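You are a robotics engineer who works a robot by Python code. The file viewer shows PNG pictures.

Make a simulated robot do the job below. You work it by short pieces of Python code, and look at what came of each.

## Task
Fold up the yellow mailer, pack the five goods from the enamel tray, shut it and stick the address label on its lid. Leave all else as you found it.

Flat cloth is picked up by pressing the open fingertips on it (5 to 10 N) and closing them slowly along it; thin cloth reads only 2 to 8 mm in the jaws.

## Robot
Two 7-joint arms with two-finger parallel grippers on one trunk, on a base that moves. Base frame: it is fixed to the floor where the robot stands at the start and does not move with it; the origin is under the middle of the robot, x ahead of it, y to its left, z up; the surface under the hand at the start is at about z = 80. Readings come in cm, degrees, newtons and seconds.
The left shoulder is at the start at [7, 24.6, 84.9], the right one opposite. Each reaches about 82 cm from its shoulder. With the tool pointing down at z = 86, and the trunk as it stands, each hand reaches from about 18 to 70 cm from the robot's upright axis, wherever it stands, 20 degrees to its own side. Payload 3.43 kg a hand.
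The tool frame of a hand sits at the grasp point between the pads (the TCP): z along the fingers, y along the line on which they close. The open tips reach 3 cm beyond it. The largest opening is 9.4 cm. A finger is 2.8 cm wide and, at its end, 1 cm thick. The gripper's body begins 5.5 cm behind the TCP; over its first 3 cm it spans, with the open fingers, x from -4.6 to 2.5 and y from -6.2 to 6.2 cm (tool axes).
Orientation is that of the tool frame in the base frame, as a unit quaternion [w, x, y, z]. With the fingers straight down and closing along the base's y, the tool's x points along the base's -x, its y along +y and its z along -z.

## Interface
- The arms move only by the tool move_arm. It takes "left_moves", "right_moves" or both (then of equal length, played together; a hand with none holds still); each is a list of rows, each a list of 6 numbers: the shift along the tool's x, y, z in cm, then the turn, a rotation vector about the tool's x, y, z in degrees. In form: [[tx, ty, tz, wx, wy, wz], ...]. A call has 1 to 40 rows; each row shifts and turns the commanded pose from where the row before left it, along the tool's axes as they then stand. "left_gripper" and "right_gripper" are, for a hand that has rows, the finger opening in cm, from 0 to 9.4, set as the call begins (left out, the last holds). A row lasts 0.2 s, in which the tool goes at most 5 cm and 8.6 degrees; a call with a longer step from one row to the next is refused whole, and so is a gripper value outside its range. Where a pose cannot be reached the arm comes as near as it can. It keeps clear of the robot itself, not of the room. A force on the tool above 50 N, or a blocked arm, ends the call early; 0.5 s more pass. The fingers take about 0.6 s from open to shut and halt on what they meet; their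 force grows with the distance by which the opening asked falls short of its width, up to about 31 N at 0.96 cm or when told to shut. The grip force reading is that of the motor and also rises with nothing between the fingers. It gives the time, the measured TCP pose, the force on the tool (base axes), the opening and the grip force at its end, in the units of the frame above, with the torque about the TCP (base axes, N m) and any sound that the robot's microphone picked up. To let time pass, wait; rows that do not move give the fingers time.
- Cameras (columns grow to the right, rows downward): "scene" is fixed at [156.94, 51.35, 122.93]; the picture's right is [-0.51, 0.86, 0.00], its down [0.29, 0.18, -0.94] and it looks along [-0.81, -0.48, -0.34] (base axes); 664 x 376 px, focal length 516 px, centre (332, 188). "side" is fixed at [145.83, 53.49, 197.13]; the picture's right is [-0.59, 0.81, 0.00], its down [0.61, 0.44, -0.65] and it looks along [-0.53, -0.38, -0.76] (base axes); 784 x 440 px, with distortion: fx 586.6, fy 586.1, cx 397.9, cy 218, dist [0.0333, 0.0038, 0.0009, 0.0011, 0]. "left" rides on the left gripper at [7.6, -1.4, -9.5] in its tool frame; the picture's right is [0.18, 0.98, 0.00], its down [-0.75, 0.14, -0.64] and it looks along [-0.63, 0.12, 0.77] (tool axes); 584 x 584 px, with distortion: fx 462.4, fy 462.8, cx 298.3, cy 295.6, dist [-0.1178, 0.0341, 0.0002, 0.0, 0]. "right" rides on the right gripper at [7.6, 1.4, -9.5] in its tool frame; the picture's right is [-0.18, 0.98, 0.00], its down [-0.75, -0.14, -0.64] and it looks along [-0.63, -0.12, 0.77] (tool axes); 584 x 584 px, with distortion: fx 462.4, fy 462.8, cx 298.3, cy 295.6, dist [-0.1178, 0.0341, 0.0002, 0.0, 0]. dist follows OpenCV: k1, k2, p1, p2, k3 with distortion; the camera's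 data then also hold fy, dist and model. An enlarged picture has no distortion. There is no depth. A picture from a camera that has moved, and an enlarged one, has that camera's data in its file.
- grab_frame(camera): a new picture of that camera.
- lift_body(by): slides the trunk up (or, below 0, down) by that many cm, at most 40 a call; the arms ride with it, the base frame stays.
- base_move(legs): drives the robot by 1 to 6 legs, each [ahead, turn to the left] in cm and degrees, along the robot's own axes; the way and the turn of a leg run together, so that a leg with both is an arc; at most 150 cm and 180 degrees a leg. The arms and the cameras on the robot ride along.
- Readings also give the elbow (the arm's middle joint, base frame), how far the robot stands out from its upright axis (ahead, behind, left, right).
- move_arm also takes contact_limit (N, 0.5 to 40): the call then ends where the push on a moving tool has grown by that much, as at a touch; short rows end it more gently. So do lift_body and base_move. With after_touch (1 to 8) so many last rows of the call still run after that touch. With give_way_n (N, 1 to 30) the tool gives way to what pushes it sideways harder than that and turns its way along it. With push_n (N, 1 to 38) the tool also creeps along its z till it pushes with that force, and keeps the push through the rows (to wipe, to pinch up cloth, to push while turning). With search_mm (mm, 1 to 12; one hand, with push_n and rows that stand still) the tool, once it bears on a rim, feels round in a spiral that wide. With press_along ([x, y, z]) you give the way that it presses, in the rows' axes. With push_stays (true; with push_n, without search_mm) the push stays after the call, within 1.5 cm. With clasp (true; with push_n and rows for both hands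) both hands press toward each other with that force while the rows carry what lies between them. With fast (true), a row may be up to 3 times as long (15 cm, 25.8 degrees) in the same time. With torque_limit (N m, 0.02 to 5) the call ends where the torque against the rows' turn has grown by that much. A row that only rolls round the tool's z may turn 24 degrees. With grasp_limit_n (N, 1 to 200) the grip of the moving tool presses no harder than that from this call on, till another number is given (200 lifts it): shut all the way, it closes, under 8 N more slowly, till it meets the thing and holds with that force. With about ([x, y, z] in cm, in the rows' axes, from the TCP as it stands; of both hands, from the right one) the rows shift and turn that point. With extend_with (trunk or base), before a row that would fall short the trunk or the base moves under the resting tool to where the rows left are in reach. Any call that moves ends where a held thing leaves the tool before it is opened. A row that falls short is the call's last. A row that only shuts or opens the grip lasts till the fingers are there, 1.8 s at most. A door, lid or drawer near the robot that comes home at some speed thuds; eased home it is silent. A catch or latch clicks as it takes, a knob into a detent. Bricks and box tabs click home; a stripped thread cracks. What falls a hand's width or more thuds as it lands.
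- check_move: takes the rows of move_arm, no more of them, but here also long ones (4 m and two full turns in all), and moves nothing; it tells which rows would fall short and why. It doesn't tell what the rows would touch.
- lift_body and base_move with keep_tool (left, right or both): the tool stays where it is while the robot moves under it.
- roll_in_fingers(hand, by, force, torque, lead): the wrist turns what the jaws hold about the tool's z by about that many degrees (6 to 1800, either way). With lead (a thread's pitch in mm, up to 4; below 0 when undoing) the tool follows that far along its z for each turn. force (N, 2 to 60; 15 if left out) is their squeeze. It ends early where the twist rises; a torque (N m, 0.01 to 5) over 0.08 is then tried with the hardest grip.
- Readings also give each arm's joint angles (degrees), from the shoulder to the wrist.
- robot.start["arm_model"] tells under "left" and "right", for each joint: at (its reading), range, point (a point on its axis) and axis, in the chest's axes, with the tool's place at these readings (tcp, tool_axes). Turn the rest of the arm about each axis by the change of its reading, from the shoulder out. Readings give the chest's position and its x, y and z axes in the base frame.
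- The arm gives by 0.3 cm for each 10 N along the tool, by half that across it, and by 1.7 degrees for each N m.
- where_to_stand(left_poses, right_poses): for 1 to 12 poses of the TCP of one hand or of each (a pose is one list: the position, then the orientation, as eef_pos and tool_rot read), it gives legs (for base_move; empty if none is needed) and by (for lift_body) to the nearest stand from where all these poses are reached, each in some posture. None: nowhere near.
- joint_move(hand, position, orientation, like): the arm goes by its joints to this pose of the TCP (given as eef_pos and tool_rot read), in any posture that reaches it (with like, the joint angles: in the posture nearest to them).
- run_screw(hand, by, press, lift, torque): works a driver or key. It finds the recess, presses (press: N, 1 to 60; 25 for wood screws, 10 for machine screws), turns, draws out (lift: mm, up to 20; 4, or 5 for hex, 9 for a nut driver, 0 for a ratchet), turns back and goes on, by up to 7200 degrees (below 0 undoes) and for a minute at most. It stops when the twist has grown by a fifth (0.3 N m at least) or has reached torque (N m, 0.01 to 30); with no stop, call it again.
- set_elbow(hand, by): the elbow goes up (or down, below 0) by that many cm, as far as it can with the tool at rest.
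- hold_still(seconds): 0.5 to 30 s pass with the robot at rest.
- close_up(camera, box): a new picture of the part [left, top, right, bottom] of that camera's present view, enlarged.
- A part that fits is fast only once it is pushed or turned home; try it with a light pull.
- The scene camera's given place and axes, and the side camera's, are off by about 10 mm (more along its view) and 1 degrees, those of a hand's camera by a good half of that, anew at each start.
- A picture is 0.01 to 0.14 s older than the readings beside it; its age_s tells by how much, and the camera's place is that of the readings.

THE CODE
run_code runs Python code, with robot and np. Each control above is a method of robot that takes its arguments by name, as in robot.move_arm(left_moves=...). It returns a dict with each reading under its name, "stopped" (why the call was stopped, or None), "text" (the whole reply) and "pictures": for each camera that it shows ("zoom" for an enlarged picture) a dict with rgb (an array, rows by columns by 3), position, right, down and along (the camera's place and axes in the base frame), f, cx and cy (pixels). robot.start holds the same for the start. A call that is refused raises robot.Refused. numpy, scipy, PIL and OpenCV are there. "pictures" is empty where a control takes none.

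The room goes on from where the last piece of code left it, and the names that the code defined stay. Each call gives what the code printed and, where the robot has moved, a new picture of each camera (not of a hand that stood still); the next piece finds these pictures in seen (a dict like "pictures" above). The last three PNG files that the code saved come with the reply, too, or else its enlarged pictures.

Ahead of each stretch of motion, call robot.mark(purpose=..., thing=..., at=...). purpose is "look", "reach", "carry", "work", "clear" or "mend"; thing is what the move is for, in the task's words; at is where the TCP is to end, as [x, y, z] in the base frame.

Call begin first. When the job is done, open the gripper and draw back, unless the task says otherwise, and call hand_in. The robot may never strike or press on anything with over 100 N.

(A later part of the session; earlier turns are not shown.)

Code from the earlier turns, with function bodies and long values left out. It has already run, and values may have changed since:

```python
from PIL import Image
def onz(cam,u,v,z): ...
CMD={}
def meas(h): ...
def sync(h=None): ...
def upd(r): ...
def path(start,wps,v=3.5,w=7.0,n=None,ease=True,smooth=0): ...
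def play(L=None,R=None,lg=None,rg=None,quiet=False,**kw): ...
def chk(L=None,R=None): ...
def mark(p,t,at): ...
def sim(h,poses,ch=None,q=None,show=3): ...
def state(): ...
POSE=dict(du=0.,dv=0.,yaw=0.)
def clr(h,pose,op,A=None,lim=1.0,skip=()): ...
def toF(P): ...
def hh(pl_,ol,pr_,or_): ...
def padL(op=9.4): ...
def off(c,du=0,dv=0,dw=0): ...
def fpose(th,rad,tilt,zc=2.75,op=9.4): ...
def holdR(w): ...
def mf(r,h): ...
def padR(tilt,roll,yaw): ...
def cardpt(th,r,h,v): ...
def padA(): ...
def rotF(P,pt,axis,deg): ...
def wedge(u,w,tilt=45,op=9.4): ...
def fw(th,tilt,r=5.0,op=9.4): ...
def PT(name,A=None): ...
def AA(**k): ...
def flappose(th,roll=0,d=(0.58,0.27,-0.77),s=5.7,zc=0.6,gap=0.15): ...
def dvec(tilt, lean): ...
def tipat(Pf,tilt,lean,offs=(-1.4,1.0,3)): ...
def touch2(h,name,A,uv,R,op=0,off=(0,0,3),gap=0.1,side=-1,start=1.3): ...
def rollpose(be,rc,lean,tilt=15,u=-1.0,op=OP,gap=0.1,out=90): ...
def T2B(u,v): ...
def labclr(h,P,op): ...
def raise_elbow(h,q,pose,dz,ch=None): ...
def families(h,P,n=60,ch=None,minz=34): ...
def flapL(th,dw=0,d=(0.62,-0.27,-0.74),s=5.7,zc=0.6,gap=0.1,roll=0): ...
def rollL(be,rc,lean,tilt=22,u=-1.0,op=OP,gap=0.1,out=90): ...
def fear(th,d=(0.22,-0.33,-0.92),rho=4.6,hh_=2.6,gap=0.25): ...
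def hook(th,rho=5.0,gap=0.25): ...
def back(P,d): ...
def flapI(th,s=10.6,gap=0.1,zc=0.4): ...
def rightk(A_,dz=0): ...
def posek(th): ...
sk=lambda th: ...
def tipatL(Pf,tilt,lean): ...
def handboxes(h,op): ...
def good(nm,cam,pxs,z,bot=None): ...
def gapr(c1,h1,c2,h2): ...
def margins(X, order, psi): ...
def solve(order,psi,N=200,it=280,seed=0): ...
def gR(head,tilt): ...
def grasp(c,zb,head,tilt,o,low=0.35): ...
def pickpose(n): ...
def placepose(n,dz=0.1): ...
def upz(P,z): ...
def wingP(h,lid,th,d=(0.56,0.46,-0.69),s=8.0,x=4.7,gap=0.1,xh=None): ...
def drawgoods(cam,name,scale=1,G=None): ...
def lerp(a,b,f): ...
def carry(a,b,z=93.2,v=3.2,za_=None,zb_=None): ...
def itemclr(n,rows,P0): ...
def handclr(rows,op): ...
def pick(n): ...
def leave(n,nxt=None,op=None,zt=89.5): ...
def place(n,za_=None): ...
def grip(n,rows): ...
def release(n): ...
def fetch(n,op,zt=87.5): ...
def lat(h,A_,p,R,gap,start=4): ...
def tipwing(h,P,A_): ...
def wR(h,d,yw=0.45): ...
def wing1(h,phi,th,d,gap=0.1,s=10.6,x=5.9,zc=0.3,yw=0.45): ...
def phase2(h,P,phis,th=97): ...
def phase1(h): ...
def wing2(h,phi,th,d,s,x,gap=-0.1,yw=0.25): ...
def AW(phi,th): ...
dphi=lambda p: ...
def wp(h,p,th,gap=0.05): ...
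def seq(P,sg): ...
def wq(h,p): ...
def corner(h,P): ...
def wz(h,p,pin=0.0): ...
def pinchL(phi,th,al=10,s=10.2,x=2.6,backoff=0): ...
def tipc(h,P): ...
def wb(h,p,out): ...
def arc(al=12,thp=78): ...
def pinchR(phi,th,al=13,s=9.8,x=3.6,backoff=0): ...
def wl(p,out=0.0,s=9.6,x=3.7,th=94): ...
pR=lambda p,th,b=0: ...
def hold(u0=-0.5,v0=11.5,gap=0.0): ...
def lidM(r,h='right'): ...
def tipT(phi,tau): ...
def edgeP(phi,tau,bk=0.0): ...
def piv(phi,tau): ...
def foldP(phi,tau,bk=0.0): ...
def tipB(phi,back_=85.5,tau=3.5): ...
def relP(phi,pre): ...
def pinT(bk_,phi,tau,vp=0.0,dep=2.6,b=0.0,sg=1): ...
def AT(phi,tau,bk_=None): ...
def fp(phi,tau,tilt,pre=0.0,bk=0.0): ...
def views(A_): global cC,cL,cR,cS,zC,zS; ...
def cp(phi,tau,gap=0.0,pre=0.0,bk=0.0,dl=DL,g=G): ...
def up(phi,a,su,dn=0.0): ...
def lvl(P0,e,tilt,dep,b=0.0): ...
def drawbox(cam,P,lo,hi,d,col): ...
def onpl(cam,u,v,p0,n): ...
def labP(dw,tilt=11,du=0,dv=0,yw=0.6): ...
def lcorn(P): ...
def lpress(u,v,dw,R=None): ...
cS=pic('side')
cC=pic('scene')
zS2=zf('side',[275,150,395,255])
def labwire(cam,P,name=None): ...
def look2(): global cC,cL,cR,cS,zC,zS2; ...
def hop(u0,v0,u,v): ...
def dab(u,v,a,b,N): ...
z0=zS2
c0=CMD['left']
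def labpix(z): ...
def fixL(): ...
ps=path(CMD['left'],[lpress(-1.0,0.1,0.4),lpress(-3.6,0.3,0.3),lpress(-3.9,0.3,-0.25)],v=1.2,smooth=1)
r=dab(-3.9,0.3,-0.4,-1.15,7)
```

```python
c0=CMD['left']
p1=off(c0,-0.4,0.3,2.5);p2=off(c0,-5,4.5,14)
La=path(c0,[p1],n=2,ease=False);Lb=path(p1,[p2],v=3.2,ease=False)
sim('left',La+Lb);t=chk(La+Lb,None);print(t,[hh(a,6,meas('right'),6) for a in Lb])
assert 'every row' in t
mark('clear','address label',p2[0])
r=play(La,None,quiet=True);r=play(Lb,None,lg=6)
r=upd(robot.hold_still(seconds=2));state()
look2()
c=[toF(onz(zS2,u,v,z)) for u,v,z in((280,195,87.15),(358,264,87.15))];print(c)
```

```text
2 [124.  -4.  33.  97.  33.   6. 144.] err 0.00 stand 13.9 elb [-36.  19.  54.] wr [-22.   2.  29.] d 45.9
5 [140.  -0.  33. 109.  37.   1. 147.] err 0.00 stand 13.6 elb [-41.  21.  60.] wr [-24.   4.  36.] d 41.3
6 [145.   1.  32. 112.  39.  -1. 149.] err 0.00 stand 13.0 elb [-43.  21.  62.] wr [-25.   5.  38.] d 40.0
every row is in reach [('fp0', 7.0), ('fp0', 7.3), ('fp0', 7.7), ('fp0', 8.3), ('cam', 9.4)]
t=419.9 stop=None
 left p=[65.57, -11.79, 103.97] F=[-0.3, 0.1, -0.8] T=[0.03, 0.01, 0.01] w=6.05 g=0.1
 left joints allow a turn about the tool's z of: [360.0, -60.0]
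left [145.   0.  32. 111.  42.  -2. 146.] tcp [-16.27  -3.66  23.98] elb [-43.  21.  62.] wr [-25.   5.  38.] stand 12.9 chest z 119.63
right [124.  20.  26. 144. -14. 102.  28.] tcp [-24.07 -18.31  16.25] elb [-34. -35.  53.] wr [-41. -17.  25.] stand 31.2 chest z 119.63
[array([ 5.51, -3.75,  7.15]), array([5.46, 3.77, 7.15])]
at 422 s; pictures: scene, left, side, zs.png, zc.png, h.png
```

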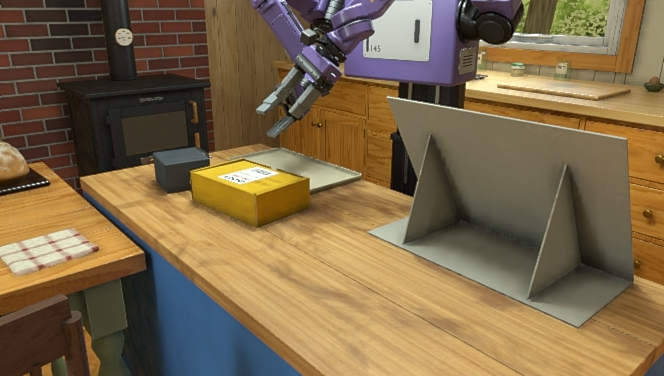

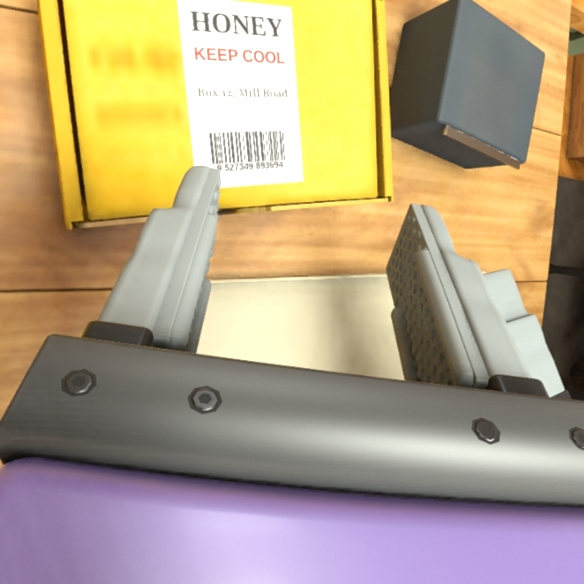

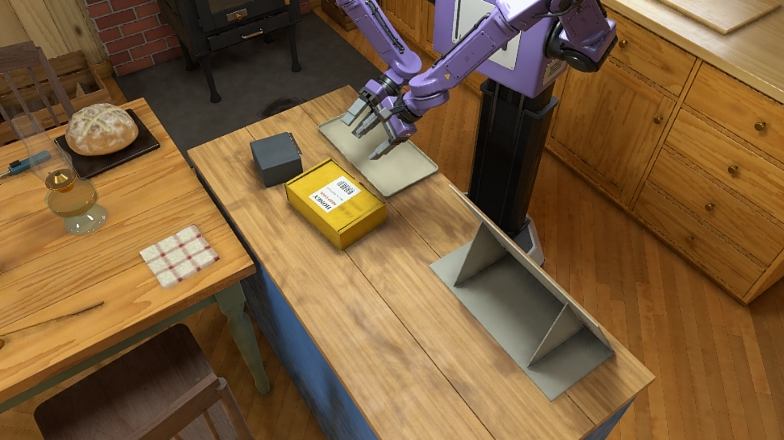

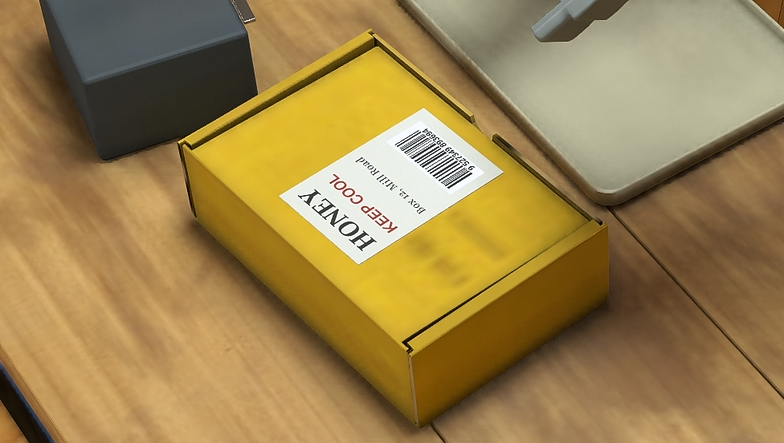

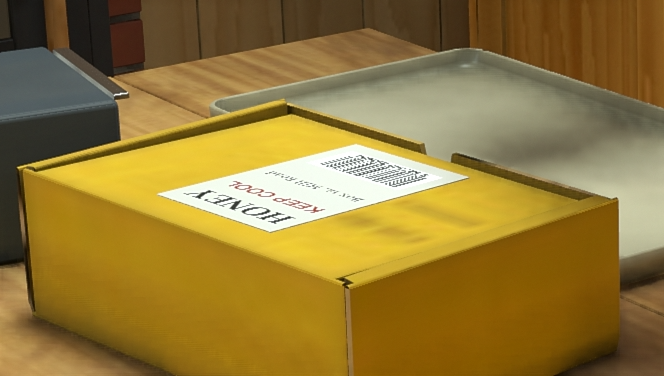

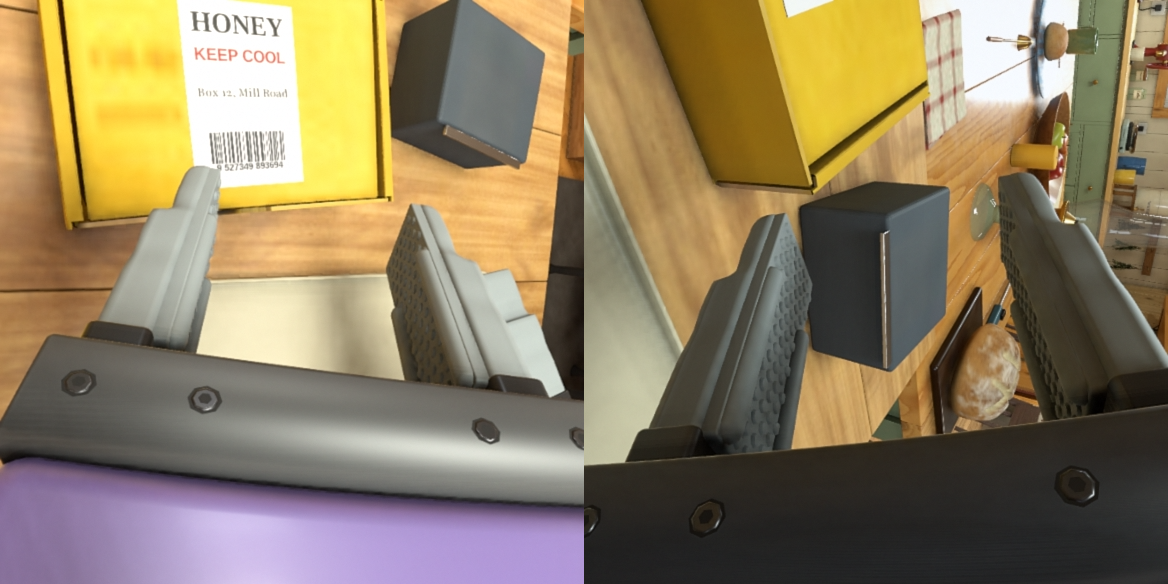

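```python
lab=np.array([toF(onz(zS2,u,v,z)) for u,v,z in((280,195,87.15),(358,264,87.15),(503,172,86.75),(423,108,86.75))])
lid=np.array([toF(onz(zS2,u,v,z)) for u,v,z in((191,149,87.2),(403,343,87.2),(594,226,86.7),(375,47,86.7))])
print(lab.mean(0),lid.mean(0),np.degrees(np.arctan2(*(lab[0]+lab[1]-lab[2]-lab[3])[[1,0]])),np.degrees(np.arctan2(*(lid[0]+lid[1]-lid[2]-lid[3])[[1,0]])))
s0=robot.start['pictures']
Image.fromarray(np.vstack([s0['side']['rgb'],cS['rgb']])).save('zs.png')
Image.fromarray(np.vstack([s0['scene']['rgb'],cC['rgb']])).save('zc.png')
```

```text
[-0.12 -0.07  6.95] [0.17 0.04 6.95] 0.8066379210356537 -1.1686978053542654
at 422 s; pictures: zs.png, zc.png
```

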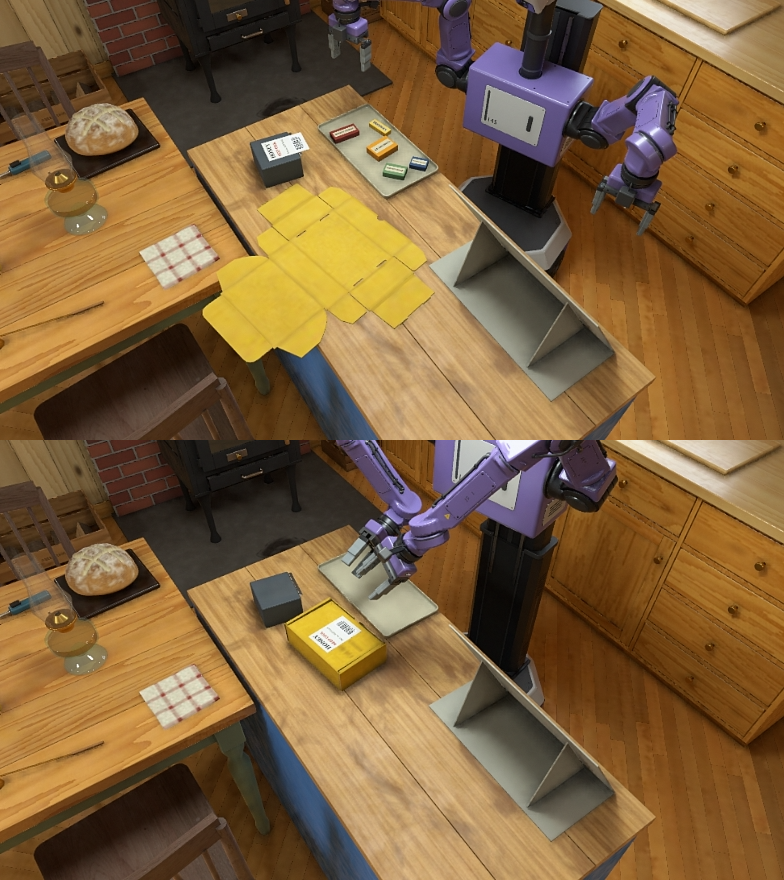

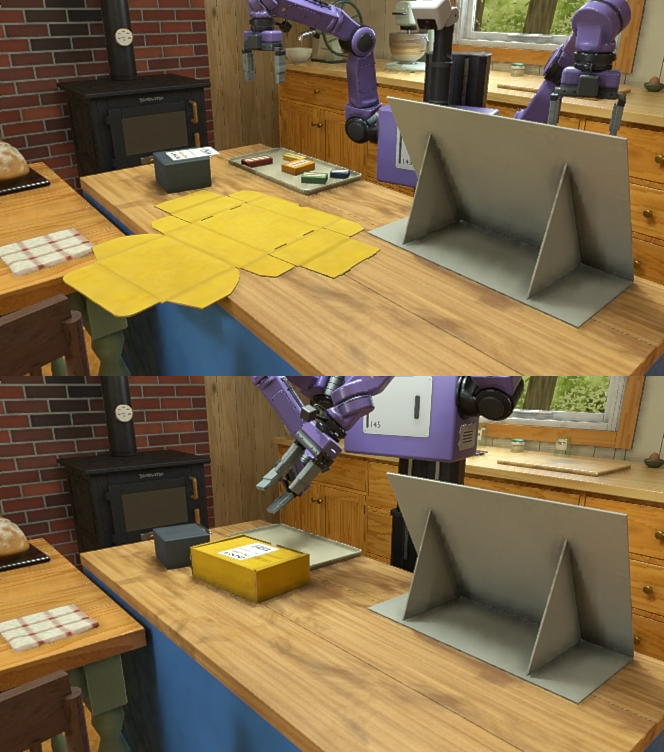

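Request:
hand_in()

```text
Handed in.
```

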